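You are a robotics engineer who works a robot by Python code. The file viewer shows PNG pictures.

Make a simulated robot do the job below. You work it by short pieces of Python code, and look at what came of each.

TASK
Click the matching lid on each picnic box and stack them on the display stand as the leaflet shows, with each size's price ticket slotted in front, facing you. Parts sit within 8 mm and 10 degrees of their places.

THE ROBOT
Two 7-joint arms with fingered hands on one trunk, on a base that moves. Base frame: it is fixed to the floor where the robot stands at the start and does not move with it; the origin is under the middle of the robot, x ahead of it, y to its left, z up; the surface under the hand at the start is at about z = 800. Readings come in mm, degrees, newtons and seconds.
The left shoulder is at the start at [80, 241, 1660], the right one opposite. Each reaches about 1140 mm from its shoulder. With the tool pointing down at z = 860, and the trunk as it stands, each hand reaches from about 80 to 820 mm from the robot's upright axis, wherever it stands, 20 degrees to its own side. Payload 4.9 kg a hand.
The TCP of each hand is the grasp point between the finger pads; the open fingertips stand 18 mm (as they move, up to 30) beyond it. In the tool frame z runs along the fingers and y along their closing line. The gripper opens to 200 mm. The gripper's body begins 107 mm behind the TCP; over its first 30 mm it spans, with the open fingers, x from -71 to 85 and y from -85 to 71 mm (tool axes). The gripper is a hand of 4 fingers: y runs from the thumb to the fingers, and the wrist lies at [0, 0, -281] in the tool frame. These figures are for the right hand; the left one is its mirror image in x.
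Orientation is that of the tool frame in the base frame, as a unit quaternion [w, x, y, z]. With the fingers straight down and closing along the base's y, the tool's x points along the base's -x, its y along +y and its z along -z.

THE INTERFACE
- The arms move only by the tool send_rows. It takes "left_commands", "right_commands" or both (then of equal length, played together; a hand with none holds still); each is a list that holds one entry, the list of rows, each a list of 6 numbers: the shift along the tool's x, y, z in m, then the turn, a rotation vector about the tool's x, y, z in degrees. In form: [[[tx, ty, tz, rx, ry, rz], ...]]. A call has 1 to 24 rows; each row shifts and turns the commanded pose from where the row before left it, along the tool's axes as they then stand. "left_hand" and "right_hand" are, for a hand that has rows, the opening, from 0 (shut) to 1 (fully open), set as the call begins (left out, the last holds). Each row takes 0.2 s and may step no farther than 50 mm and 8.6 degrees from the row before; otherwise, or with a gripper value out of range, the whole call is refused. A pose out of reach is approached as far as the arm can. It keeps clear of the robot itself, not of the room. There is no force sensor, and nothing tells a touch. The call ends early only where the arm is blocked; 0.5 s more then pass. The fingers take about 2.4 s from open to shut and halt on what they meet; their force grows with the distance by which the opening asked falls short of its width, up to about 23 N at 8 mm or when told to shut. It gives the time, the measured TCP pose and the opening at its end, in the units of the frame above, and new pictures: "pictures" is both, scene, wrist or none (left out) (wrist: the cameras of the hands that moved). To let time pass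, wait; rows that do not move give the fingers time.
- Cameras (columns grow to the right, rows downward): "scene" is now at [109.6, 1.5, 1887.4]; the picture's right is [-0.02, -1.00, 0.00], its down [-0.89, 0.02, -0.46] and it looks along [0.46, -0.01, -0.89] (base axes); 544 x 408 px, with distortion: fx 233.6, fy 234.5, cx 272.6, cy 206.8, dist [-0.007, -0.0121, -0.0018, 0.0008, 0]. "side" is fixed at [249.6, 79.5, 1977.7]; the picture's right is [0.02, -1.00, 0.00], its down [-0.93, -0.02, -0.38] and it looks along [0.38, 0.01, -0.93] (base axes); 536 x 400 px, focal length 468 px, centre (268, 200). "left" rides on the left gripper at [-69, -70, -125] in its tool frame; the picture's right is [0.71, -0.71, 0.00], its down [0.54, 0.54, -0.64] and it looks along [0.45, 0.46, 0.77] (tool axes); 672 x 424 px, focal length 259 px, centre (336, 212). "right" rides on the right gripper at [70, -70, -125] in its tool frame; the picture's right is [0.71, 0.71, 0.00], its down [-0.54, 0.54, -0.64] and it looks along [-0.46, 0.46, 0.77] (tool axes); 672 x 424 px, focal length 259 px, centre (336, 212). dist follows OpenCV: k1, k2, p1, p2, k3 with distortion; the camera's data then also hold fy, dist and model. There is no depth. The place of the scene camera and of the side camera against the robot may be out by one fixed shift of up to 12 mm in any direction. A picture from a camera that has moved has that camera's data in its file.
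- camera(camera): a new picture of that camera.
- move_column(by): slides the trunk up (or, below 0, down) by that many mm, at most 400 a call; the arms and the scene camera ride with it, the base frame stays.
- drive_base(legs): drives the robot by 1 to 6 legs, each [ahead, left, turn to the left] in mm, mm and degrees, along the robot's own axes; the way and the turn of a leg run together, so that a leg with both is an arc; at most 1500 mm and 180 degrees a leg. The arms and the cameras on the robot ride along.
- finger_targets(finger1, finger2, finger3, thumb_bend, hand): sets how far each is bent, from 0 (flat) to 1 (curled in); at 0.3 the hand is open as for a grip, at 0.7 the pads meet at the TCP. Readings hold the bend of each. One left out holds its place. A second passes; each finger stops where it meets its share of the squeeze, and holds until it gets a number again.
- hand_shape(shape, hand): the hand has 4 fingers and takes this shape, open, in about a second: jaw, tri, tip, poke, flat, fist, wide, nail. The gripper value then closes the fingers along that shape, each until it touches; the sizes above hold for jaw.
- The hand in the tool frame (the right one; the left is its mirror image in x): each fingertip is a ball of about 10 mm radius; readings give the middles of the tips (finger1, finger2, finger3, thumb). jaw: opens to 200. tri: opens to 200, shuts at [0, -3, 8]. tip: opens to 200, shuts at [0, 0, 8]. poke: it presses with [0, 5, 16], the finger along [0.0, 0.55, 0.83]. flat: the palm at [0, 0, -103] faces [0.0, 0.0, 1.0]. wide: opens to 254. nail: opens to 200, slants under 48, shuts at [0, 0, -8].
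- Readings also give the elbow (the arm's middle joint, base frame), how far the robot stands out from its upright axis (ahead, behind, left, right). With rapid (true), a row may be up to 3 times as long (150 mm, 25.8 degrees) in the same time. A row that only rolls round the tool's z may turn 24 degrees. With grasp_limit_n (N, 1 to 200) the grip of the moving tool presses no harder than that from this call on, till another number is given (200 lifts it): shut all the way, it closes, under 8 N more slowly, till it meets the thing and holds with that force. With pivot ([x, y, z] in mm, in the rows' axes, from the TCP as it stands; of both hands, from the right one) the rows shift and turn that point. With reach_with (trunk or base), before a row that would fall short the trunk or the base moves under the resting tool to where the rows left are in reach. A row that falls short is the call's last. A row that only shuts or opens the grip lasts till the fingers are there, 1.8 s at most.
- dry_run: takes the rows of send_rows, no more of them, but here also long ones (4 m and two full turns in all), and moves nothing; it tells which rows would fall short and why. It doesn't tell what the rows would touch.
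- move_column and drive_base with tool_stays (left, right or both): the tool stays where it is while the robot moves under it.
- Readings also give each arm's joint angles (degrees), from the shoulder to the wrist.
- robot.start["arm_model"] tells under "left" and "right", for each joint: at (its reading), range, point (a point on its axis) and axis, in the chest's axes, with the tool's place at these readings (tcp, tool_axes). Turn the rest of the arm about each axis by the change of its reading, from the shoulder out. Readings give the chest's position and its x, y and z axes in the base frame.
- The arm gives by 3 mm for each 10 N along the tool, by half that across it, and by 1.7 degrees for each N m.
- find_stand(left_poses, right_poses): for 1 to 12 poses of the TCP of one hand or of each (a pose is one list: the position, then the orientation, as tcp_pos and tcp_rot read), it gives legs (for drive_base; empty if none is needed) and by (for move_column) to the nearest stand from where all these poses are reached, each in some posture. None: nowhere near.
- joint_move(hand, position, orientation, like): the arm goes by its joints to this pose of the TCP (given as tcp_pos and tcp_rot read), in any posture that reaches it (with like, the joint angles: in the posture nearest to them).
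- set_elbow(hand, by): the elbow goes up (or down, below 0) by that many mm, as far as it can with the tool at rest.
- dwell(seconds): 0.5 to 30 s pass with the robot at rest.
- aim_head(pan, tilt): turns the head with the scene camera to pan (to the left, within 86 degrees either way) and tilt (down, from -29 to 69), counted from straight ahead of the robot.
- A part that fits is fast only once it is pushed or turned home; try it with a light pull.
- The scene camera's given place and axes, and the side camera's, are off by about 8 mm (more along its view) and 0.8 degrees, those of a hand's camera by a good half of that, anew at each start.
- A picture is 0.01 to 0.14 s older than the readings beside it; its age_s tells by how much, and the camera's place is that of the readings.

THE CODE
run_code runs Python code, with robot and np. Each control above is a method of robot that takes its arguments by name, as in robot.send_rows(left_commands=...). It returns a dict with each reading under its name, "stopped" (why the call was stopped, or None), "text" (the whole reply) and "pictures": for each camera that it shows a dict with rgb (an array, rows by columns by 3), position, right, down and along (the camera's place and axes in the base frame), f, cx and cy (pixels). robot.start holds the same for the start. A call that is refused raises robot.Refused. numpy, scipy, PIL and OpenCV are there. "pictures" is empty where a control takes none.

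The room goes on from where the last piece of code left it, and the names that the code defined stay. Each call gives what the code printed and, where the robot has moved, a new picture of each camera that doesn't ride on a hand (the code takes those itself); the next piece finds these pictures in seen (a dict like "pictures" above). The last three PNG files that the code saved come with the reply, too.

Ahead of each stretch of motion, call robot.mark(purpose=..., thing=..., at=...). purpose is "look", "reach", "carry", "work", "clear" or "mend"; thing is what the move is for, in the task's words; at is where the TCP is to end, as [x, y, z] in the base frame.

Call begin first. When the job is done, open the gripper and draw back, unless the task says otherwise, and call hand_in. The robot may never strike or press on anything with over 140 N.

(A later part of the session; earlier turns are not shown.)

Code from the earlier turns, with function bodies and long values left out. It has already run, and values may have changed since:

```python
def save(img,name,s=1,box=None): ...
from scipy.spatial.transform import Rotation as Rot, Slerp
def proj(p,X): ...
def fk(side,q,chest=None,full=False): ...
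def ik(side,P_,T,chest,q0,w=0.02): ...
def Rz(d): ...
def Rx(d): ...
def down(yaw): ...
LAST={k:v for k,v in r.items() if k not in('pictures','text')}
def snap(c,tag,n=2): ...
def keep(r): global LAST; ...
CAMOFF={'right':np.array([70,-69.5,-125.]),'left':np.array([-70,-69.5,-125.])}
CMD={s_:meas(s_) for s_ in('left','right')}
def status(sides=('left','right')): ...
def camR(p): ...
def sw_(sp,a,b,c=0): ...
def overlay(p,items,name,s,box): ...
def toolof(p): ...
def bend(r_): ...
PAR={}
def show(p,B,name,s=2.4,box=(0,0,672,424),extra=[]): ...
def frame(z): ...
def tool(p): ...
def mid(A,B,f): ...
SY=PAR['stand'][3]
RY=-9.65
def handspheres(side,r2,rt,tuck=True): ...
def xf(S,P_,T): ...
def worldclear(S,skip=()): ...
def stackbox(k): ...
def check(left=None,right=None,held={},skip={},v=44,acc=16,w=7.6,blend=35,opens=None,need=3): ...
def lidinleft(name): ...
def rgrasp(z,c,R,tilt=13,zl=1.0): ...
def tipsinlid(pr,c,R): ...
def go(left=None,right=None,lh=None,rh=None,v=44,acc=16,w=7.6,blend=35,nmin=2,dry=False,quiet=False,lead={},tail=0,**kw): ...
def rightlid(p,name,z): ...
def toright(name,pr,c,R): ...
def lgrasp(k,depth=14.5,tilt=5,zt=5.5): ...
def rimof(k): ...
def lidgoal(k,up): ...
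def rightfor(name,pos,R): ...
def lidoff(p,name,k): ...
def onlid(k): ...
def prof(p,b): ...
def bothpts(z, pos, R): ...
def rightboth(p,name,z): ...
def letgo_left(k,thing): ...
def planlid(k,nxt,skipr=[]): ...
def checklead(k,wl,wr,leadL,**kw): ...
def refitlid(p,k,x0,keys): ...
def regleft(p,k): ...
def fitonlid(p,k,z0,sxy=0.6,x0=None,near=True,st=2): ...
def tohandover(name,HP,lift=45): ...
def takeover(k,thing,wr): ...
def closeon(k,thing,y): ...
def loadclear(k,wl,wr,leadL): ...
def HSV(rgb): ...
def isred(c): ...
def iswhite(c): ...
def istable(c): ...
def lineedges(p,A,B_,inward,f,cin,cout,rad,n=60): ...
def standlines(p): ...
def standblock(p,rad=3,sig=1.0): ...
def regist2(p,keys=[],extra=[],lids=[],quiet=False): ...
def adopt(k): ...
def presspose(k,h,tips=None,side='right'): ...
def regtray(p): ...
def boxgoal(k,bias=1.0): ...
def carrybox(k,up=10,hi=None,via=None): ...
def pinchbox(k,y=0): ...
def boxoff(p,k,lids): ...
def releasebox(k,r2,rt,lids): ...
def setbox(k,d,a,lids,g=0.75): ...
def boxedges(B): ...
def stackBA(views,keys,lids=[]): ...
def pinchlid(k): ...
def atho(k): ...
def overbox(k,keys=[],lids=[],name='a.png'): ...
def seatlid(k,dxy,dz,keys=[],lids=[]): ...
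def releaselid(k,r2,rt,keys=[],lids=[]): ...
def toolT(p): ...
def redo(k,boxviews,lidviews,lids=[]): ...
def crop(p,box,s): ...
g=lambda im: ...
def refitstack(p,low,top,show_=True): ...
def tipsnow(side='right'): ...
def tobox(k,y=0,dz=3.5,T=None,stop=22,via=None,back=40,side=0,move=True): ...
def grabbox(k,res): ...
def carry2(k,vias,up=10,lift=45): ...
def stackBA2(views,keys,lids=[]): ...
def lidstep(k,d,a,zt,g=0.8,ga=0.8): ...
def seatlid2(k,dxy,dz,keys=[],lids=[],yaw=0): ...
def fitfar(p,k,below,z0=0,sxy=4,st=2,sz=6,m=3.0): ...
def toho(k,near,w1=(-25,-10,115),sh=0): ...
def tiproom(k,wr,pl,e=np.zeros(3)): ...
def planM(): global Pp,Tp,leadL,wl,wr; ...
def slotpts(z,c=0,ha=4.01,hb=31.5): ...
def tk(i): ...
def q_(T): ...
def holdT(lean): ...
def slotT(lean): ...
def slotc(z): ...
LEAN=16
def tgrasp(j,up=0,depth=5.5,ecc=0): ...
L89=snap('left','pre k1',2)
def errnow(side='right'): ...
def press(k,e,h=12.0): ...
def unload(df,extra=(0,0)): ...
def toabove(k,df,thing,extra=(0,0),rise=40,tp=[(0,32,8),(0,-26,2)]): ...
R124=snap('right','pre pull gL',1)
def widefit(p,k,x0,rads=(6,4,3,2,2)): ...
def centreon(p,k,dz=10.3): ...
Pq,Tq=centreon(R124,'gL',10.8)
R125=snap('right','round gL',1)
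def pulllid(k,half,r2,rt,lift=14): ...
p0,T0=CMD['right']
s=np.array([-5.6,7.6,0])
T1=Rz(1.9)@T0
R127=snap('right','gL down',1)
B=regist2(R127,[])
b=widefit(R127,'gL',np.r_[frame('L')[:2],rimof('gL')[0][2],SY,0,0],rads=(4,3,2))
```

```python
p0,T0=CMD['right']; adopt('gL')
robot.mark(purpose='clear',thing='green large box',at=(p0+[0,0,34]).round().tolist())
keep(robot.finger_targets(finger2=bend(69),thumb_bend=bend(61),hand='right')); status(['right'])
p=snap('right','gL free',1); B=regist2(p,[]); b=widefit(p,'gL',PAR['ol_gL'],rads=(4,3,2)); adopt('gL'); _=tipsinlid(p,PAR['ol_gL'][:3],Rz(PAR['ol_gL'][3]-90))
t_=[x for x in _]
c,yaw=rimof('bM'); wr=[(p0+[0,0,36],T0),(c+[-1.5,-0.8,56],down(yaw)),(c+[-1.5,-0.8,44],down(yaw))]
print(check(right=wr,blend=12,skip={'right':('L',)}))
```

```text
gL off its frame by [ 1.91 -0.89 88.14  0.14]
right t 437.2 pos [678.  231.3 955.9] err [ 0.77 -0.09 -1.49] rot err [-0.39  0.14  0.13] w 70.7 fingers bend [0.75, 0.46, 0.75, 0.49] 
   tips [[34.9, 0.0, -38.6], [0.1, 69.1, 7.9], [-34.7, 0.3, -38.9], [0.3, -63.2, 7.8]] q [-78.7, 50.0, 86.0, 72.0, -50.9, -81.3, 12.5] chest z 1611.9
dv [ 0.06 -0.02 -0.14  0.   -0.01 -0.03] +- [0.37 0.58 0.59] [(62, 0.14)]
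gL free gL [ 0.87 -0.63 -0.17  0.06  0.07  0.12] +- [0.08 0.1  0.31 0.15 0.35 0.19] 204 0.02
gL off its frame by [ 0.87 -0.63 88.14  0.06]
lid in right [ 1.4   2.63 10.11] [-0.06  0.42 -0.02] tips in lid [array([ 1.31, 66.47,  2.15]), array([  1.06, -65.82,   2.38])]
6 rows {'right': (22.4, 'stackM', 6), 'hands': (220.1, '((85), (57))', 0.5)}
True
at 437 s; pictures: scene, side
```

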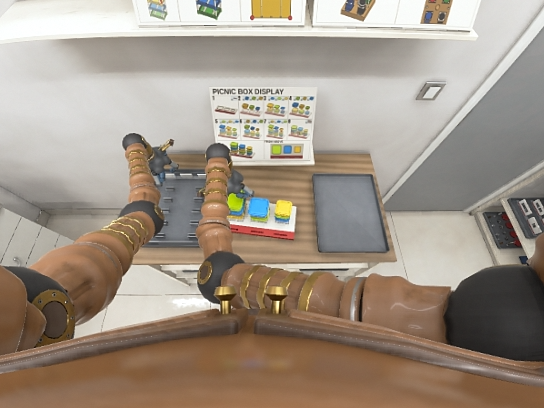

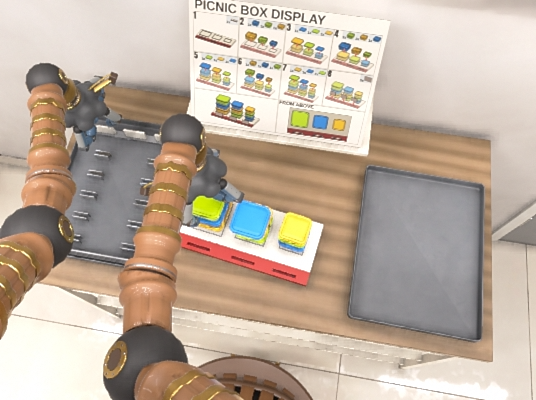

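```python
robot.mark(purpose='mend',thing='blue middle box (light pull, back to centre)',at=(c+[0,0,11]).round().tolist())
go(right=wr,blend=12,acc=12,lead={'right':[(p0+[0,0,8],T0),(p0+[0,0,22],T0)]})
keep(robot.finger_targets(finger2=bend(58),thumb_bend=bend(60),hand='right')); status(['right'])
R128=snap('right','pre pull bM',1); B=regist2(R128,[]); b=widefit(R128,'bM',PAR['ol_bM'],rads=(4,3,2)); adopt('bM'); _=tipsinlid(R128,PAR['ol_bM'][:3],Rz(PAR['ol_bM'][3]-90))
refitstack(R128,['gM','yM'],None)
b2=widefit(R128,'gL',PAR['ol_gL'],rads=(4,3,2)); show(R128,B+[b,b2],'b.png',2)
```

```text
right t 439.4 pos [626.8 122.3 977.3] err [ 0.12  1.83 -0.14] rot err [-0.12 -0.23  0.2 ] w 70.5 fingers bend [0.75, 0.46, 0.75, 0.49] 
   tips [[34.9, 0.0, -38.6], [-0.2, 70.0, 7.7], [-34.7, 0.3, -38.9], [-0.2, -62.3, 8.3]] q [-86.2, 45.3, 93.8, 93.0, -45.1, -88.8, -1.9] chest z 1611.6
right t 440.2 pos [626.7 122.5 977.5] err [0.02 2.03 0.06] rot err [-0.12 -0.23  0.2 ] w 68.4 fingers bend [0.75, 0.5, 0.75, 0.5] 
   tips [[34.9, 0.0, -38.6], [-0.5, 60.1, 7.5], [-34.7, 0.3, -38.9], [-0.2, -59.6, 8.2]] q [-86.2, 45.3, 93.8, 93.0, -45.1, -88.8, -1.9] chest z 1611.6
dv [ 1.02 -0.3  -0.28 -0.02 -0.09  0.03] +- [0.37 0.5  0.54] [(67, 0.2)]
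pre pull bM bM [-17.85   5.32   0.1    0.33  -0.51   0.56] +- [0.09 0.14 0.45 0.19 0.56 0.41] 168 0.01
bM off its frame by [-17.85   5.32  80.21   0.33]
lid in right [ 0.16 -1.31 43.75] [0.5  0.12 0.4 ] tips in lid [array([ 0.15, 61.1 , 36.78]), array([  0.69, -58.59,  35.04])]
dv [ 1.02 -0.3  -0.28 -0.02 -0.09  0.03] +- [0.37 0.5  0.54] [(67, 0.2)]
gM moved [-0.21  0.28 -0.2 ] +- [0.29 0.14 0.4 ] 44
gM off its frame by [-2.65 -0.32 -0.3   0.18]
yM moved [-2.36  1.85 -0.95] +- [0.87 0.41 0.53] 24
yM off its frame by [-3.76  3.13 40.03 -0.92]
pre pull bM gL [ 0.07 -1.75  0.14  0.14  0.12 -0.1 ] +- [0.25 0.14 0.68 0.22 0.83 0.56] 89 0.01
at 440 s; pictures: scene, side, a.png, b.png
```

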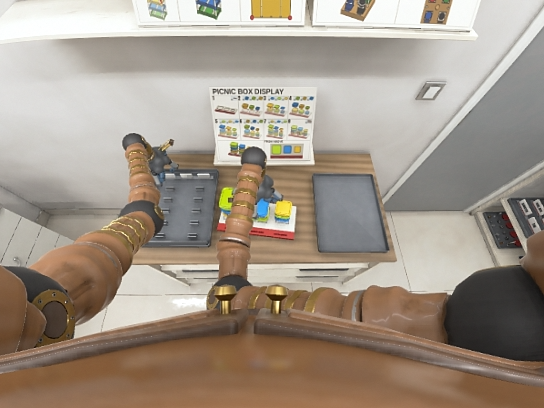

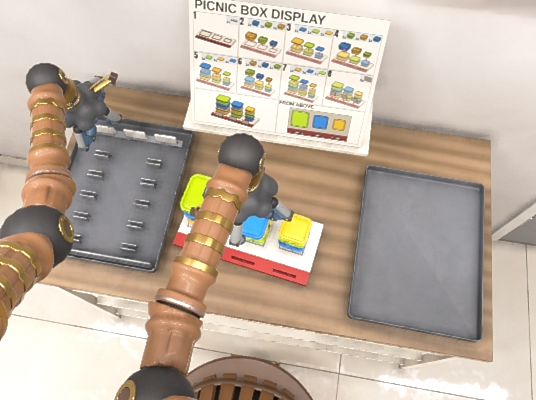

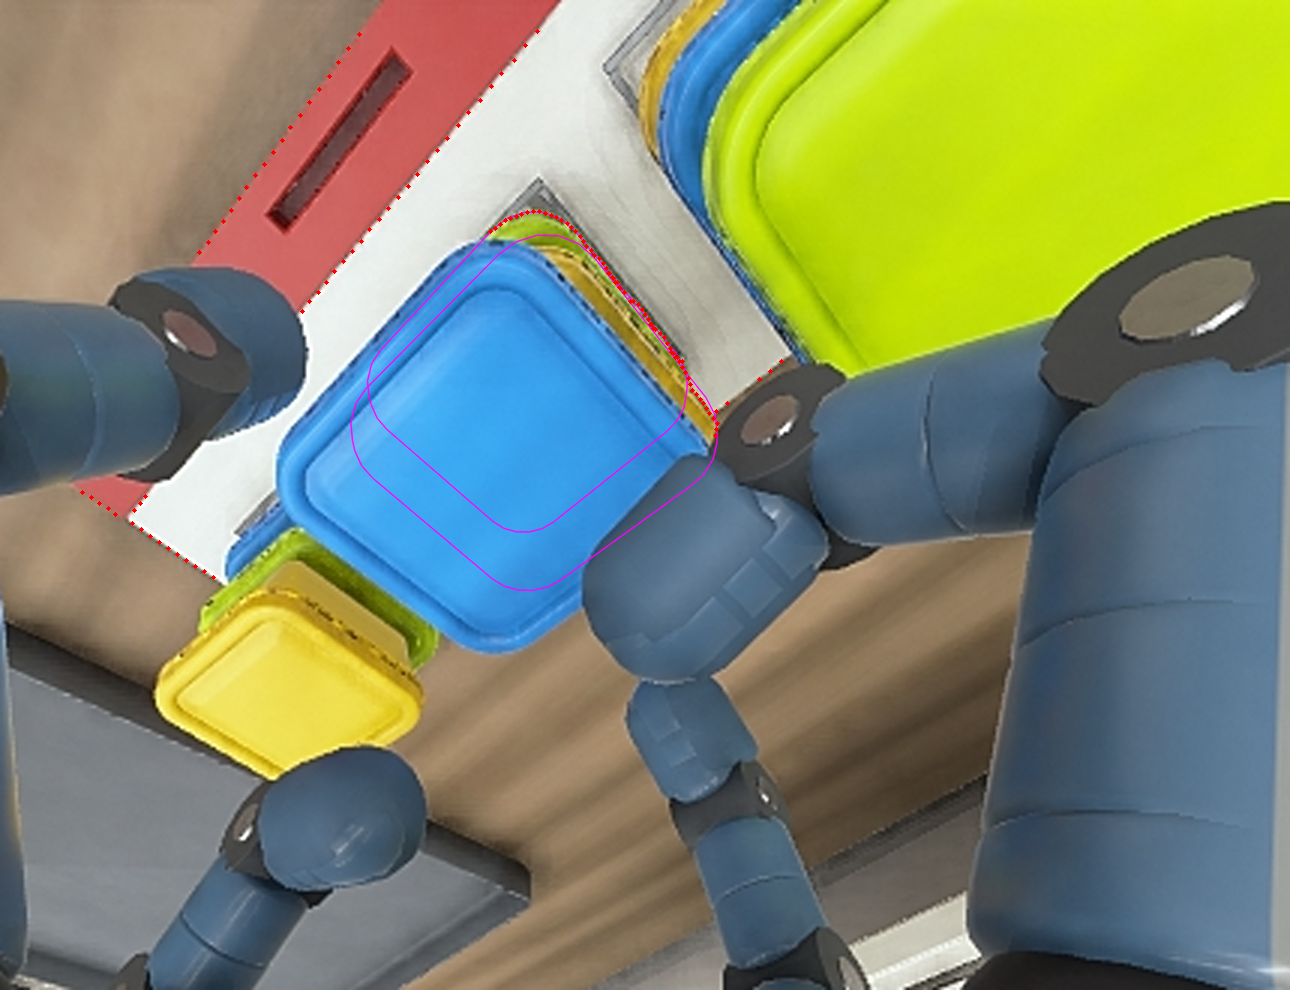

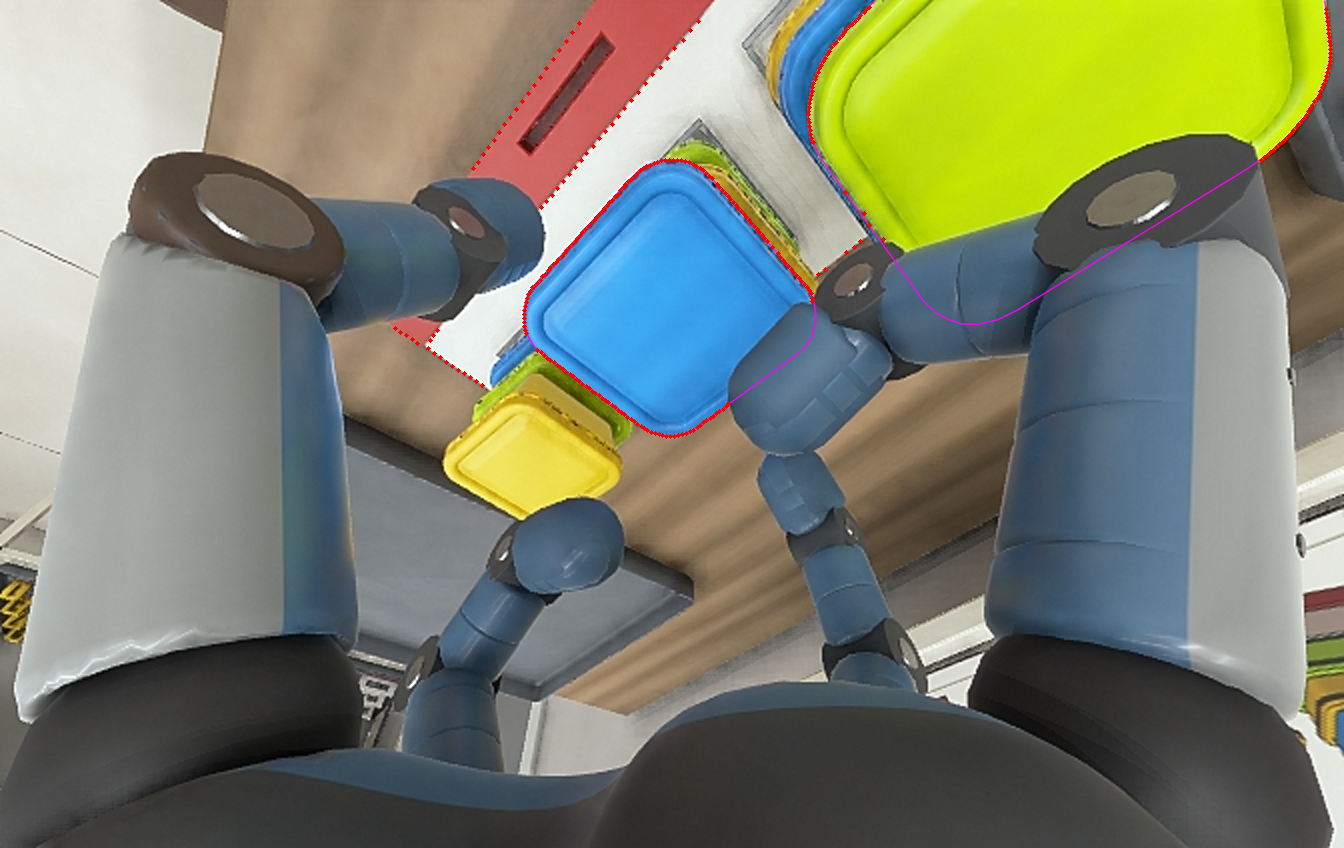

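```python
Pq,Tq=centreon(R128,'bM',11.3); p0,T0=CMD['right']; print(Pq-p0)
go(right=[(Pq+[0.6,0,0],Tq)],v=14,acc=8)
R129=pulllid('bM',50.2,44,48.5)
```

```text
[ -0.88   0.32 -32.56]
right t 441.4 pos [627.4 123.9 944.5] err [ 1.    3.1  -0.38] rot err [-0.25 -0.04  0.19] w 68.4 fingers bend [0.75, 0.5, 0.75, 0.5] 
   tips [[34.9, 0.0, -38.6], [-0.5, 60.1, 7.5], [-34.7, 0.3, -38.9], [-0.2, -59.6, 8.2]] q [-85.6, 43.8, 94.6, 89.0, -43.8, -85.6, 0.2] chest z 1611.6
right t 442.5 pos [627.5 123.9 944.8] err [ 1.1   3.1  -0.08] rot err [-0.28 -0.2   0.19] w 63.0 fingers bend [0.75, 0.54, 0.75, 0.54] 
   tips [[34.9, 0.0, -38.6], [-0.3, 48.9, 8.5], [-34.7, 0.3, -38.9], [-0.4, -51.1, 8.0]] q [-85.6, 43.8, 94.6, 89.0, -43.8, -85.6, 0.2] chest z 1611.5
half width 50.0
right t 443.4 pos [628.2 122.9 958.7] err [ 1.8   2.1  -0.18] rot err [-0.28 -0.2   0.19] w 62.2 fingers bend [0.75, 0.54, 0.75, 0.54] 
   tips [[34.9, 0.0, -38.6], [-0.3, 48.9, 8.5], [-34.7, 0.3, -38.9], [-0.4, -51.1, 8.0]] q [-85.9, 44.3, 94.1, 90.6, -44.2, -87.1, -0.3] chest z 1611.5
dv [ 0.3  -0.42  0.19 -0.05 -0.03  0.02] +- [0.36 0.51 0.58] [(67, 0.19)]
lid on box bM [-1.55  0.65 12.98 -0.19  0.07  0.36] +- [0.19 0.83 0.62 0.37 1.1  0.88] 106 0.06
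lid in right [-0.07 -2.29 11.93] [0.29 0.27 0.06] tips in lid [array([ 0.16, 51.18,  3.7 ]), array([  0.37, -48.82,   3.69])]
off frame [-19.4    5.98] 0.14129097822660341
at 443 s; pictures: scene, side, a.png, b.png
```

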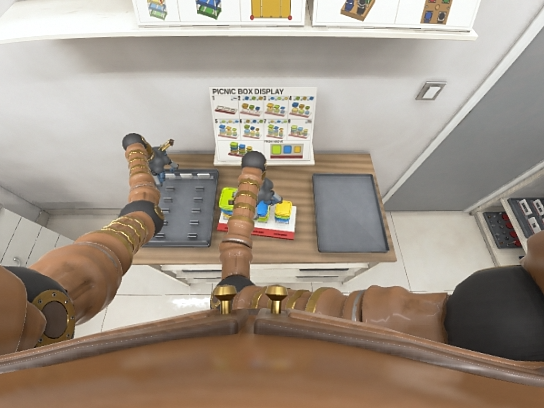

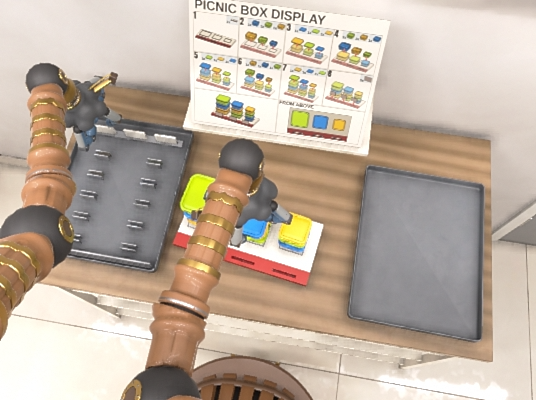

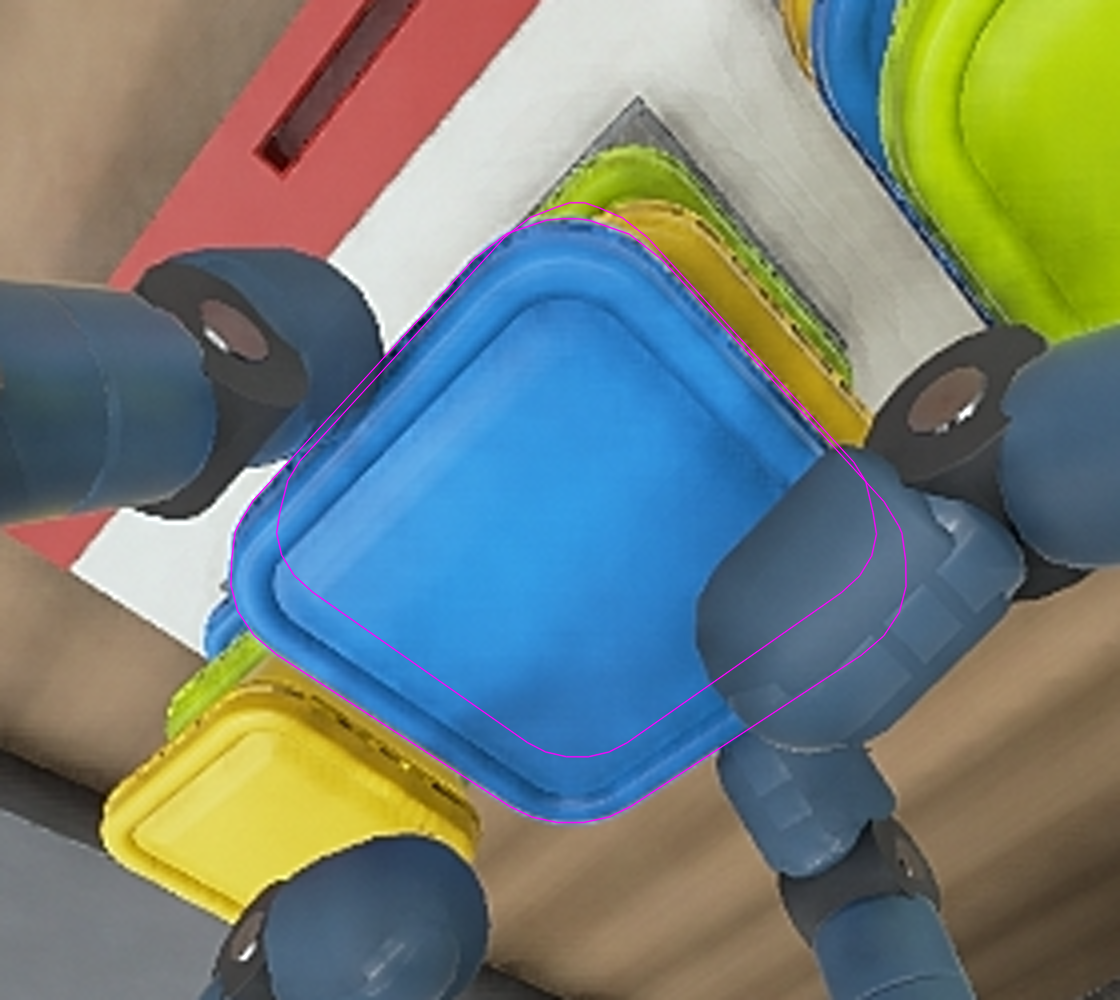

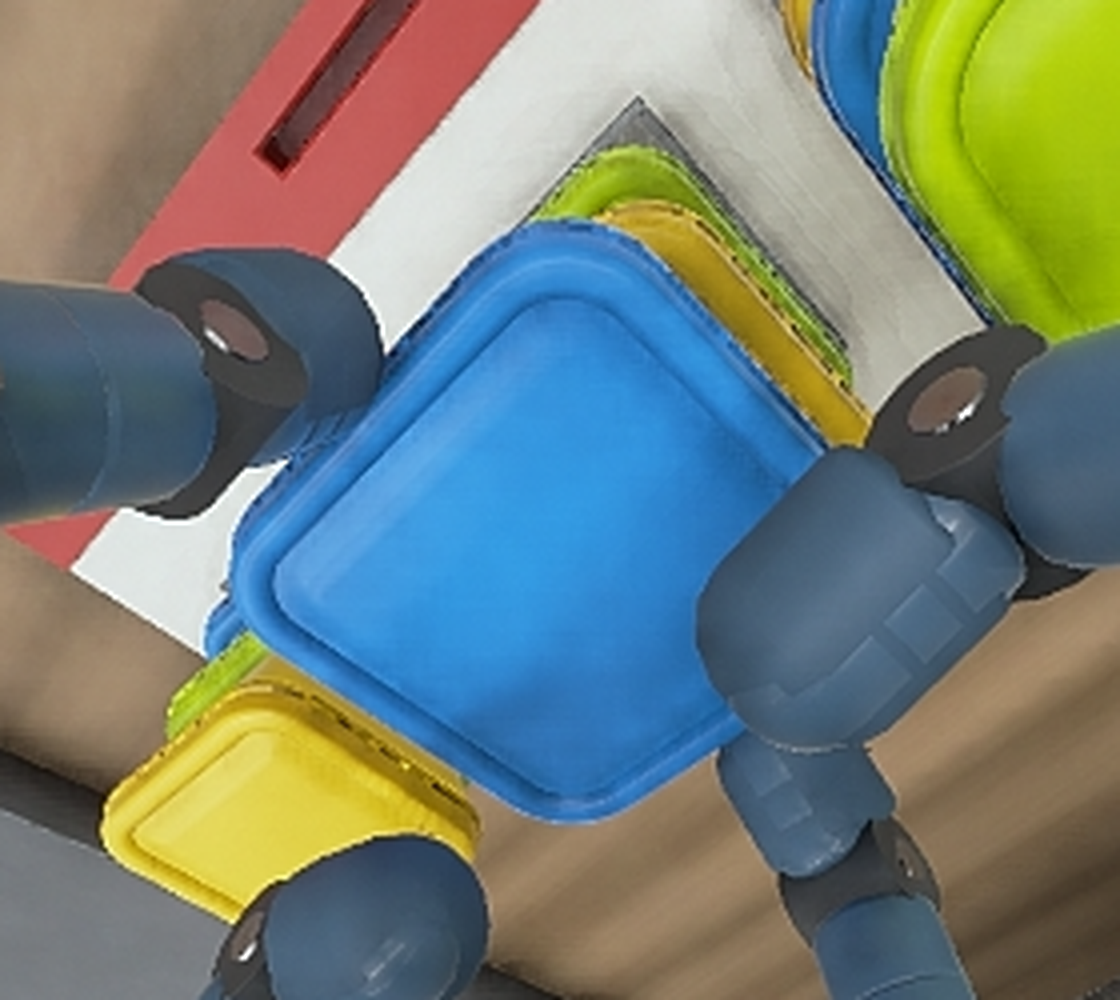

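```python
p0,T0=CMD['right']; s=np.array([19.2,-5.4,0]); T1=Rz(-0.2)@T0
robot.mark(purpose='mend',thing='blue middle box (set down centred)',at=(p0+s+[0,0,-14.5]).round().tolist())
go(right=[(p0+s+[0,0,-3],T1),(p0+s+[0,0,-13.3],T1)],v=12,acc=6,tail=1,blend=3)
R130=snap('right','bM down',1); B=regist2(R130,[]); b=widefit(R130,'bM',np.r_[frame('M')[:2]+[-1,1],rimof('bM')[0][2],SY,0,0],rads=(4,3,2)); adopt('bM')
_=tipsinlid(R130,PAR['ol_bM'][:3],Rz(PAR['ol_bM'][3]-90)); refitstack(R130,['gM','yM'],None); show(R130,B+[b],'b.png',2)
```

```text
right t 444.7 pos [645.7 116.5 946. ] err [0.1  1.1  0.42] rot err [-0.25 -0.04  0.39] w 62.2 fingers bend [0.75, 0.54, 0.75, 0.54] 
   tips [[34.9, 0.0, -38.6], [-0.3, 48.9, 8.5], [-34.7, 0.3, -38.9], [-0.4, -51.1, 8.0]] q [-81.9, 44.6, 92.8, 86.3, -44.8, -84.9, -0.3] chest z 1611.5
dv [ 0.46 -0.32 -0.52 -0.02 -0.03  0.04] +- [0.36 0.5  0.49] [(61, 0.23)]
bM down bM [-1.17  0.35  0.06  0.52 -0.45  0.61] +- [0.11 0.16 0.42 0.2  0.49 0.28] 156 0.03
bM off its frame by [-1.17  0.35 80.21  0.52]
lid in right [-0.28 -2.57 11.25] [ 0.29  0.29 -0.28] tips in lid [array([ 0.26, 51.45,  3.01]), array([ -0.14, -48.55,   3.01])]
dv [ 0.46 -0.32 -0.52 -0.02 -0.03  0.04] +- [0.36 0.5  0.49] [(61, 0.23)]
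gM moved [0.49 0.11 0.26] +- [0.12 0.11 0.29] 84
gM off its frame by [-2.17 -0.21 -0.3   0.44]
yM moved [ 1.45 -0.74 -0.89] +- [0.44 0.29 0.51] 23
yM off its frame by [-2.31  2.4  40.03 -1.8 ]
at 445 s; pictures: scene, side, a.png, b.png
```

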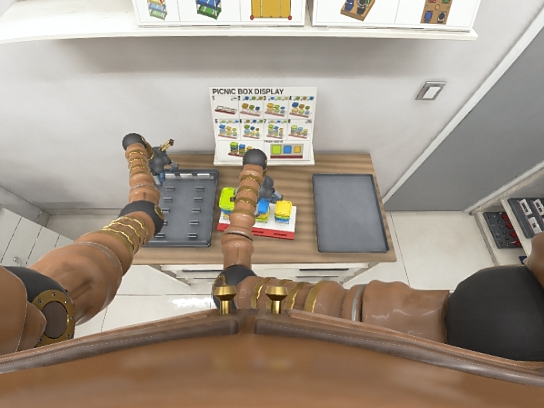

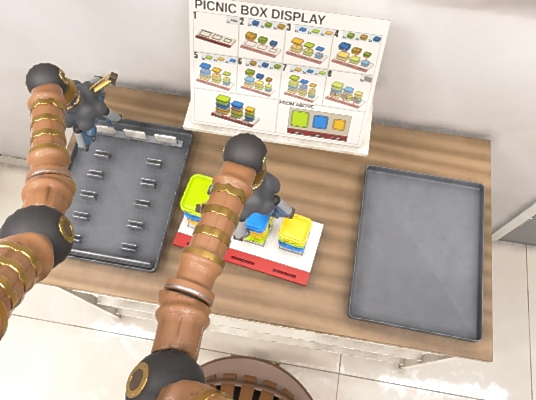

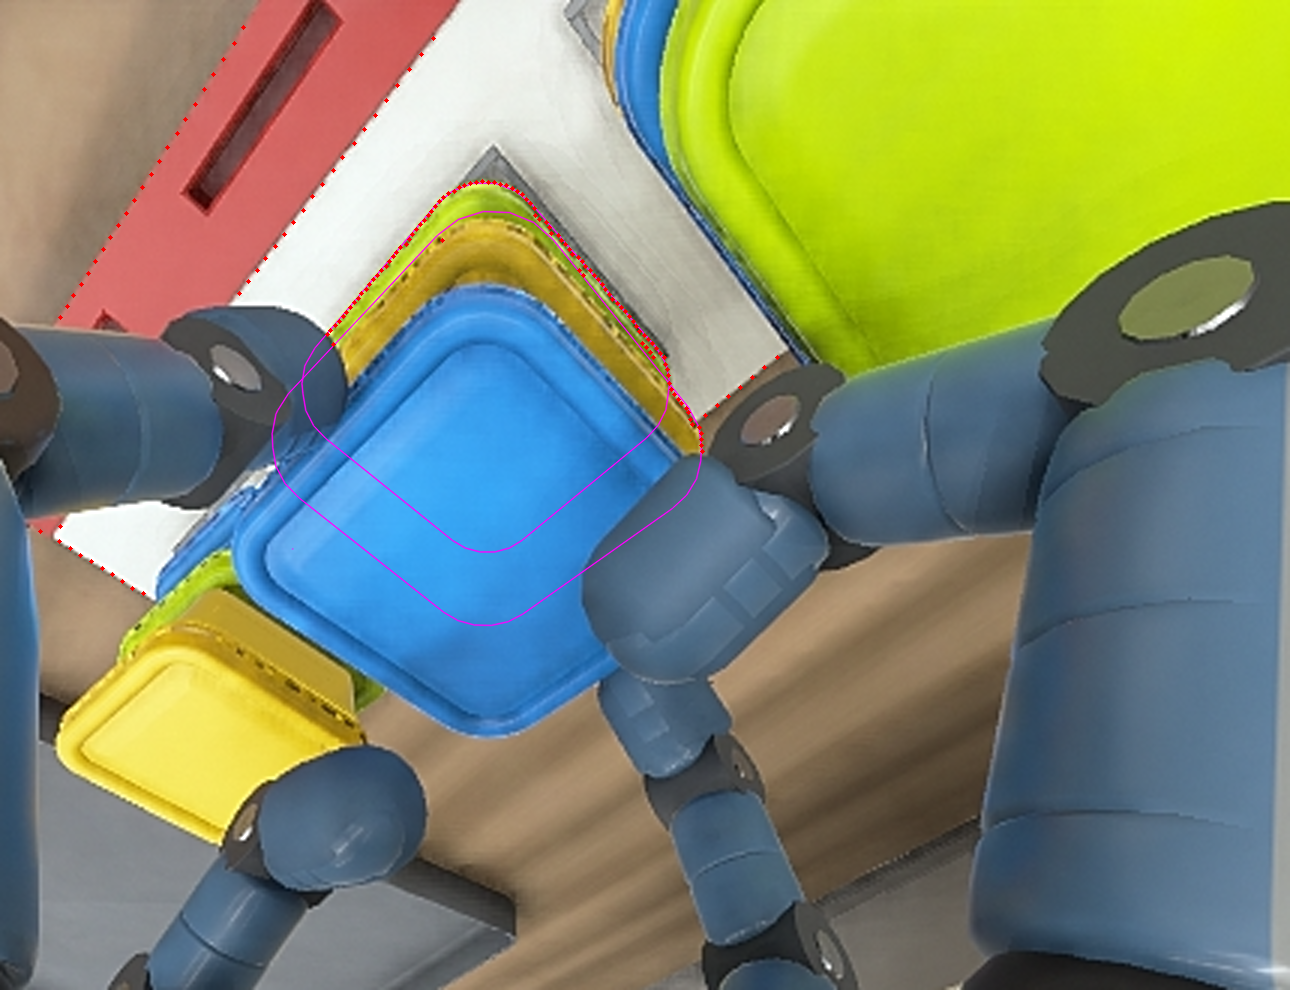

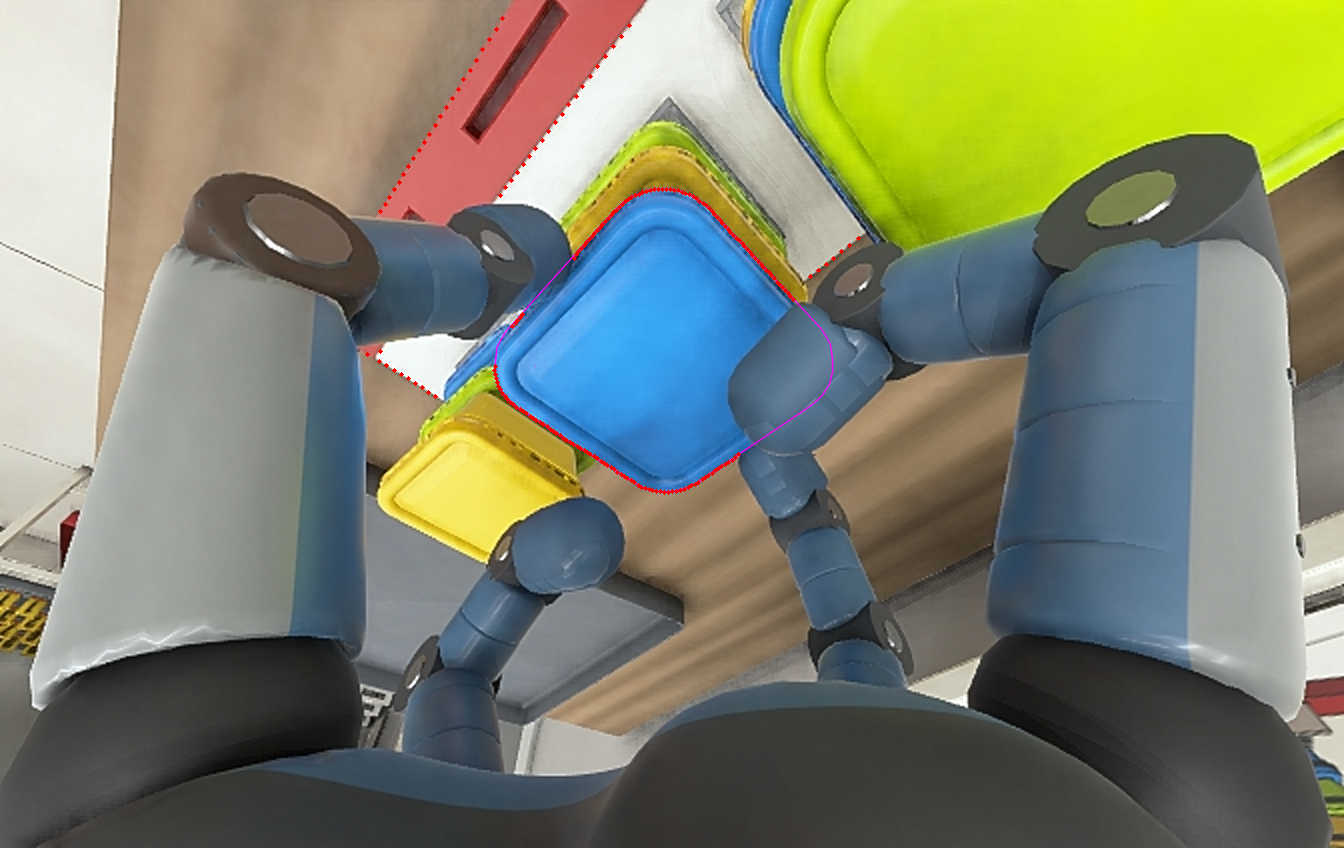

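```python
print(CAMOFF, PAR['stand'], LEAN)
print({k:robot.start['arm_model']['right'][k] if not isinstance(robot.start['arm_model']['right'],list) else None for k in robot.start['arm_model']['right']} if isinstance(robot.start['arm_model']['right'],dict) else robot.start['arm_model']['right'])
RS=Rz(SY)
def st(a,b,c): return sw_(PAR['stand'],a,b,c).ravel()
def parkpose(cb,cc,tilt,roll,pan=0):
    T=RS@Rz(pan)@Rx(tilt)@Rz(roll)@down(0)
    return st(-90,cb,cc)-T@CAMOFF['right'],T
def fakecam(side,P,T):
    p=R130 if side=='right' else L89; O,T0=toolof(p); Rc=T0.T@camR(p); R=T@Rc
    q={k:p[k] for k in('f','cx','cy')}; q.update(position=P+T@CAMOFF[side],right=R[:,0],down=R[:,1],along=R[:,2],R_=R); return q
for cb,cc,tilt,roll,pan in [(-300,175,50,0,0),(-300,175,50,25,0),(-300,175,50,45,0),(-300,175,50,45,12),(-290,175,55,45,14),(-290,175,45,25,8)]:
    P_,T_=parkpose(cb,cc,tilt,roll,pan); q=fakecam('right',P_,T_)
    S=xf(handspheres('right',56,56),P_,T_)
    Tl=slotT(40); Pl=slotc('S')+[0,0,28]-8*Tl[:,2]; Sl=xf(handspheres('left',48,44),Pl,Tl)
    D=np.linalg.norm(S[:,None,:3]-Sl[None,:,:3],axis=2)-S[:,None,3]-Sl[None,:,3]
    print((cb,cc,tilt,roll,pan),P_.round(),[proj(q,slotc(z))[0].round().tolist() for z in'LMS'],worldclear(S),D.min().round())
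```

```text
{'right': array([  70. ,  -69.5, -125. ]), 'left': array([ -70. ,  -69.5, -125. ])} [ 648.37  124.53  816.85  -17.12   65.82  -67.91 -102.82  179.74  113.02   47.12   39.06   31.11  -90.22   31.5     4.01   15.4    -0.39   -8.12 -118.07] 16
{'at': [-42.98, 18.69, 16.12, 91.67, -5.44, -109.47, -64.16], 'range': [[-107.0, 107.0], [-66.0, 124.0], [-147.0, 147.0], [2.0, 147.0], [-164.0, 164.0], [-115.0, 115.0], [-172.0, 172.0]], 'point': [[74.5, -243.6, 110.3], [74.9, -243.5, 0.0], [106.7, -214.0, -126.9], [216.4, -127.9, -410.3], [339.1, -64.1, -404.3], [576.8, 51.0, -309.3], [577.2, 51.2, -379.3]], 'axis': [[0.0031, 0.0015, -1.0], [0.6817, -0.7316, 0.001], [0.2374, 0.2199, -0.9462], [0.4627, -0.882, -0.0889], [0.8469, 0.4101, 0.3385], [0.4358, -0.9001, 0.0003], [0.0051, 0.0021, -1.0]], 'slides': [False, False, False, False, False, False, False], 'tcp': [578.2, 51.6, -590.0], 'tool_axes': [[-1.0, 0.0001, -0.0051], [0.0001, 1.0, 0.0021], [0.0051, 0.0021, -1.0]]}
(-300, 175, 50, 0, 0) [ 555. -108.  858.] [[425.0, -122.0], [378.0, -60.0], [320.0, 15.0]] (7.0, 'table') 46.0
(-300, 175, 50, 25, 0) [584. -92. 885.] [[443.0, -56.0], [389.0, -31.0], [315.0, 5.0]] (41.2, 'table') 56.0
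(-300, 175, 50, 45, 0) [596. -73. 911.] [[439.0, -5.0], [390.0, -5.0], [313.0, -5.0]] (21.4, 'stackS') 61.0
(-300, 175, 50, 45, 12) [581. -49. 911.] [[422.0, 71.0], [380.0, 65.0], [312.0, 54.0]] (0.6, 'stackS') 44.0
(-290, 175, 55, 45, 14) [581. -29. 920.] [[390.0, 80.0], [348.0, 73.0], [277.0, 62.0]] (11.9, 'stackS') 34.0
(-290, 175, 45, 25, 8) [579. -77. 879.] [[476.0, -7.0], [420.0, 10.0], [342.0, 34.0]] (25.0, 'stackS') 48.0
at 445 s; pictures: none, as the robot has not moved
```

```python
def chestnow():
    return np.array(LAST['chest position']),np.array([LAST[k] for k in LAST if k.startswith('chest') and k!='chest position']).reshape(3,3).T
print([k for k in LAST if 'chest' in k]); CH=chestnow(); qn=np.array(LAST['right_joint angles']); print(fk('right',qn,CH)[0],LAST['right_tcp_pos'])
def occl(cp,X,S):
    d=X-cp; L=np.linalg.norm(d); d=d/L; t=np.clip((S[:,:3]-cp)@d,25,L); return (np.linalg.norm(cp+t[:,None]*d-S[:,:3],axis=1)-S[:,3]).min()
rng=np.random.default_rng(0); res=[]
HS=handspheres('right',58,58); HF=HS[:-4]
SL={}
for z,ln in zip('LMS',(46,40,36)):
    Tl=slotT(ln); Pl=slotc(z)+[0,0,30]-8*Tl[:,2]; SL[z]=xf(handspheres('left',46,42),Pl,Tl)
for it in range(6000):
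    ca,cb,cc,tilt,roll,pan=rng.uniform([-110,-380,110,30,-20,-10],[-70,-240,240,70,70,30])
    T=RS@Rz(pan)@Rx(tilt)@Rz(roll)@down(0); cp=st(ca,cb,cc); P_=cp-T@CAMOFF['right']; q=fakecam('right',P_,T)
    uv=proj(q,[slotc(z)+[0,0,h] for z in'LMS' for h in(0,15)])
    if uv[:,1].min()<22: continue
    S=xf(HS,P_,T); wc=worldclear(S)[0]
    if wc<32: continue
    oc=min(occl(cp,slotc(z)+[0,0,h],xf(HF,P_,T)) for z in'LMS' for h in(0,15))
    if oc<8: continue
    D=(np.linalg.norm(S[:,None,:3]-SL['S'][None,:,:3],axis=2)-S[:,None,3]-SL['S'][None,:,3]).min()
    if D<45: continue
    ol=min(occl(cp,slotc(z)+RS@[0,-30,6],SL[z]) for z in'LMS')
    res.append((np.linalg.norm(cp-slotc('M')),ol,wc,oc,D,ca,cb,cc,tilt,roll,pan))
res.sort(); print(len(res))
for r in res[:14]: print(np.round(r))
```

```text
['chest position', 'chest axes']
[642.96 115.97 948.1 ] [645.7, 116.5, 946.0]
365
[ 347.   -7.   33.   16.   54.  -99. -299.  189.   37.   17.   20.]
[ 349.   -7.   32.   13.   59.  -88. -301.  189.   33.   22.   21.]
[ 350.   -3.   36.   27.   53.  -71. -317.  163.   65.   56.   15.]
[ 352.   -9.   43.   24.   47.  -97. -281.  222.   50.   41.   11.]
[ 354.  -10.   36.   26.   48.  -91. -289.  215.   53.   52.   14.]
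[ 354.   -6.   41.   26.   52.  -78. -309.  187.   62.   47.   13.]
[ 355.   -6.   34.   24.   57.  -75. -308.  190.   69.   39.    8.]
[ 355.  -10.   38.   25.   46. -100. -288.  219.   52.   38.    8.]
[ 357.   -8.   40.   29.   55.  -92. -304.  200.   55.   47.    7.]
[ 357.   -9.   40.   19.   49.  -79. -294.  214.   44.   52.   14.]
[ 359.  -10.   46.   25.   55.  -92. -293.  219.   57.   37.    6.]
[ 360.   -8.   34.   24.   51.  -83. -279.  237.   45.   57.   14.]
[ 362.   -8.   44.   17.   52.  -83. -306.  204.   65.   37.   11.]
[ 363.   -4.   34.    8.   63.  -91. -328.  171.   34.   47.    8.]
at 445 s; pictures: none, as the robot has not moved
```

```python
res=[]
for it in range(14000):
    ca,cb,cc,tilt,roll,pan=rng.uniform([-85,-370,100,30,-10,-15],[-20,-250,220,80,80,30])
    cp=st(ca,cb,cc)
    ol=min(occl(cp,slotc(z)+RS@[0,-30,6],SL[z]) for z in'LMS')
    if ol<4: continue
    T=RS@Rz(pan)@Rx(tilt)@Rz(roll)@down(0); P_=cp-T@CAMOFF['right']; q=fakecam('right',P_,T)
    uv=proj(q,[slotc(z)+[0,0,h] for z in'LMS' for h in(0,15)])
    if uv[:,1].min()<22: continue
    S=xf(HS,P_,T); wc=worldclear(S)[0]
    if wc<32: continue
    oc=min(occl(cp,slotc(z)+[0,0,h],xf(HF,P_,T)) for z in'LMS' for h in(0,15))
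    if oc<8: continue
    D=(np.linalg.norm(S[:,None,:3]-SL['S'][None,:,:3],axis=2)-S[:,None,3]-SL['S'][None,:,3]).min()
    if D<45: continue
    res.append((np.linalg.norm(cp-slotc('M')),ol,wc,oc,D,ca,cb,cc,tilt,roll,pan))
res.sort(); print(len(res))
for r in res[:12]:
    ca,cb,cc,tilt,roll,pan=r[5:]; T=RS@Rz(pan)@Rx(tilt)@Rz(roll)@down(0); P_=st(ca,cb,cc)-T@CAMOFF['right']
    q_,er=ik('right',P_,T,CH,np.array([-45,25,40,95,-10,-90,-30.]))
    print(np.round(r),P_.round(),q_.round(),round(er,1))
```

```text
8
[ 360.    5.   36.   25.   54.  -32. -347.  108.   72.   68.   23.] [592. -58. 922.] [   3.   24.   26.   44.   44. -114. -107.] 0.0
[ 365.    5.   35.   26.   47.  -83. -359.  101.   78.   55.   14.] [567. -74. 908.] [   2.   20.   37.   44.   45. -114.  -95.] 0.0
[ 371.    5.   32.   26.   62.  -58. -362.  107.   73.   60.   19.] [577. -75. 912.] [   3.   22.   31.   45.   43. -114.  -99.] 0.0
[ 374.    5.   54.   25.   61.  -60. -367.  101.   79.   74.   19.] [566. -75. 940.] [  18.   18.    4.   48.   63. -114. -107.] 0.1
[ 375.    5.   58.   15.   46.  -74. -369.  103.   78.   78.   21.] [543. -68. 946.] [  28.   15.  -11.   54.   68. -114. -108.] 0.1
[ 378.    5.   40.   19.   48.  -56. -369.  106.   71.   69.   25.] [557. -69. 919.] [  15.   19.    4.   50.   54. -114. -104.] 0.1
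[ 379.    5.   49.   25.   61.  -59. -370.  109.   70.   73.   18.] [569. -77. 926.] [   4.   16.   24.   57.   50. -114. -105.] 0.0
[ 385.    5.   54.   13.   70.  -30. -369.  118.   75.   76.   27.] [572. -73. 950.] [  25.   23.  -14.   46.   67. -114. -108.] 0.1
at 445 s; pictures: none, as the robot has not moved
```

```python
res=[]
for it in range(9000):
    ca,cb,cc,tilt,roll,pan=rng.uniform([-100,-380,180,20,-10,0],[-50,-280,280,45,35,35])
    cp=st(ca,cb,cc); T=RS@Rz(pan)@Rx(tilt)@Rz(roll)@down(0); P_=cp-T@CAMOFF['right']; q=fakecam('right',P_,T)
    uv=proj(q,[slotc(z)+[0,0,h] for z in'LMS' for h in(0,30)])
    if uv[:,1].min()<18: continue
    S=xf(HS,P_,T); wc=worldclear(S)[0]
    if wc<60: continue
    oc=min(occl(cp,slotc(z)+[0,0,h],xf(HF,P_,T)) for z in'LMS' for h in(0,30))
    if oc<8: continue
    D=(np.linalg.norm(S[:,None,:3]-SL['S'][None,:,:3],axis=2)-S[:,None,3]-SL['S'][None,:,3]).min()
    if D<60: continue
    ol=min(occl(cp,slotc(z)+RS@[0,-30,6],SL[z]) for z in'LMS')
    res.append((np.linalg.norm(cp-slotc('M')),ol,wc,oc,D,ca,cb,cc,tilt,roll,pan))
res.sort(); print(len(res))
for r in res[:10]:
    ca,cb,cc,tilt,roll,pan=r[5:]; T=RS@Rz(pan)@Rx(tilt)@Rz(roll)@down(0); P_=st(ca,cb,cc)-T@CAMOFF['right']
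    q_,er=ik('right',P_,T,CH,np.array([-45,25,40,95,-10,-90,-30.]))
    print(np.round(r),P_.round(),q_.round(),round(er,1))
```

```text
691
[ 367.   -9.   65.   14.   70.  -83. -303.  218.   21.    8.   34.] [ 558. -129.  897.] [ -36.    9.   51.   88.   10. -107.  -46.] 0.0
[ 372.   -8.   64.   14.   76.  -78. -313.  212.   31.    4.   33.] [ 550. -123.  888.] [ -32.   13.   54.   81.   12. -111.  -47.] 0.0
[ 375.   -8.   65.   10.   69.  -89. -313.  218.   24.    8.   34.] [ 548. -128.  897.] [ -35.    9.   51.   87.   12. -109.  -47.] 0.0
[ 377.   -8.   66.   17.   74.  -89. -315.  219.   32.    9.   27.] [ 545. -121.  898.] [ -34.   10.   55.   85.   18. -110.  -44.] 0.0
[ 379.   -7.   67.   13.   82.  -81. -325.  208.   22.   30.   18.] [ 570. -139.  898.] [ -35.    7.   51.   89.   14. -103.  -53.] 0.0
[ 381.   -8.   75.   14.   70.  -99. -316.  223.   24.   11.   28.] [ 540. -133.  903.] [ -36.    6.   52.   91.   16. -108.  -43.] 0.0
[ 381.   -7.   65.   15.   78.  -88. -325.  211.   27.    8.   30.] [ 544. -139.  890.] [ -34.    9.   53.   85.   13. -109.  -47.] 0.0
[ 381.   -8.   76.   15.   80.  -82. -316.  225.   20.   14.   29.] [ 560. -141.  907.] [ -36.    8.   51.   90.   10. -107.  -47.] 0.0
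[ 382.   -6.   62.    9.   73.  -92. -329.  207.   26.   14.   30.] [ 544. -137.  889.] [ -34.    8.   52.   86.   14. -108.  -51.] 0.0
[ 382.   -5.   62.   15.   80.  -92. -333.  200.   32.   32.   12.] [ 562. -128.  899.] [ -34.    6.   54.   88.   24. -104.  -53.] 0.0
at 445 s; pictures: none, as the robot has not moved
```

```python
p0,T0=CMD['right']
robot.mark(purpose='clear',thing='blue middle box',at=(p0+[0,0,36]).round().tolist())
keep(robot.finger_targets(finger2=bend(56),thumb_bend=bend(58),hand='right')); status(['right'])
p=snap('right','bM free',1); B=regist2(p,[]); b=widefit(p,'bM',PAR['ol_bM'],rads=(4,3,2)); adopt('bM'); _=tipsinlid(p,PAR['ol_bM'][:3],Rz(PAR['ol_bM'][3]-90))
TP=RS@Rz(19)@Rx(24)@Rz(28)@down(0); PP=st(-80,-322,212)-TP@CAMOFF['right']; print(PP)
wr=[(p0+[0,0,38],T0),(st(-20,-170,168),mid(T0,TP,0.6)),(PP,TP)]
print(check(right=wr,blend=40,skip={'right':('M',)})); go(right=wr,blend=40,dry=True)
L90=snap('left','over k1',2)
def tickpts(c,R,h=(2.5,30,20)):
    return np.array([[sa*h[0],sb*h[1],sc*h[2]] for sa in(-1,1) for sb in(-1,1) for sc in(-1,1)])@R.T+c
overlay(L90,[('hull',tickpts(tk(j)-[0,0,20],Rz(RY))) for j in(1,2,3)],'a.png',2,(0,0,672,424)); save(L90['rgb'],'b.png',6,(240,90,460,270))
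```

```text
right t 445.6 pos [645.9 116.5 946.1] err [0.3  1.1  0.52] rot err [-0.28 -0.2   0.39] w 69.3 fingers bend [0.75, 0.51, 0.75, 0.49] 
   tips [[34.9, 0.0, -38.6], [0.0, 57.4, 7.6], [-34.7, 0.3, -38.9], [0.0, -61.4, 8.6]] q [-81.9, 44.6, 92.8, 86.3, -44.7, -84.9, -0.3] chest z 1611.5
dv [ 0.48 -0.24 -0.53 -0.02 -0.04  0.03] +- [0.36 0.5  0.48] [(65, 0.24)]
bM free bM [-2.11  0.99 -0.1   0.47 -0.54  0.51] +- [0.08 0.14 0.36 0.18 0.44 0.26] 182 0.02
bM off its frame by [-2.11  0.99 80.21  0.47]
lid in right [-0.22 -3.9  11.47] [ 0.32  0.25 -0.25] tips in lid [array([ 0.03, 61.28,  4.21]), array([ -0.48, -57.51,   2.54])]
[ 570.5  -132.38  902.79]
10 rows {'right': (21.4, 'stackL', 0.5), 'hands': (334.0, '((84), (57))', 0.5)}
True
10 rows: in reach
at 446 s; pictures: scene, side, a.png, b.png
```

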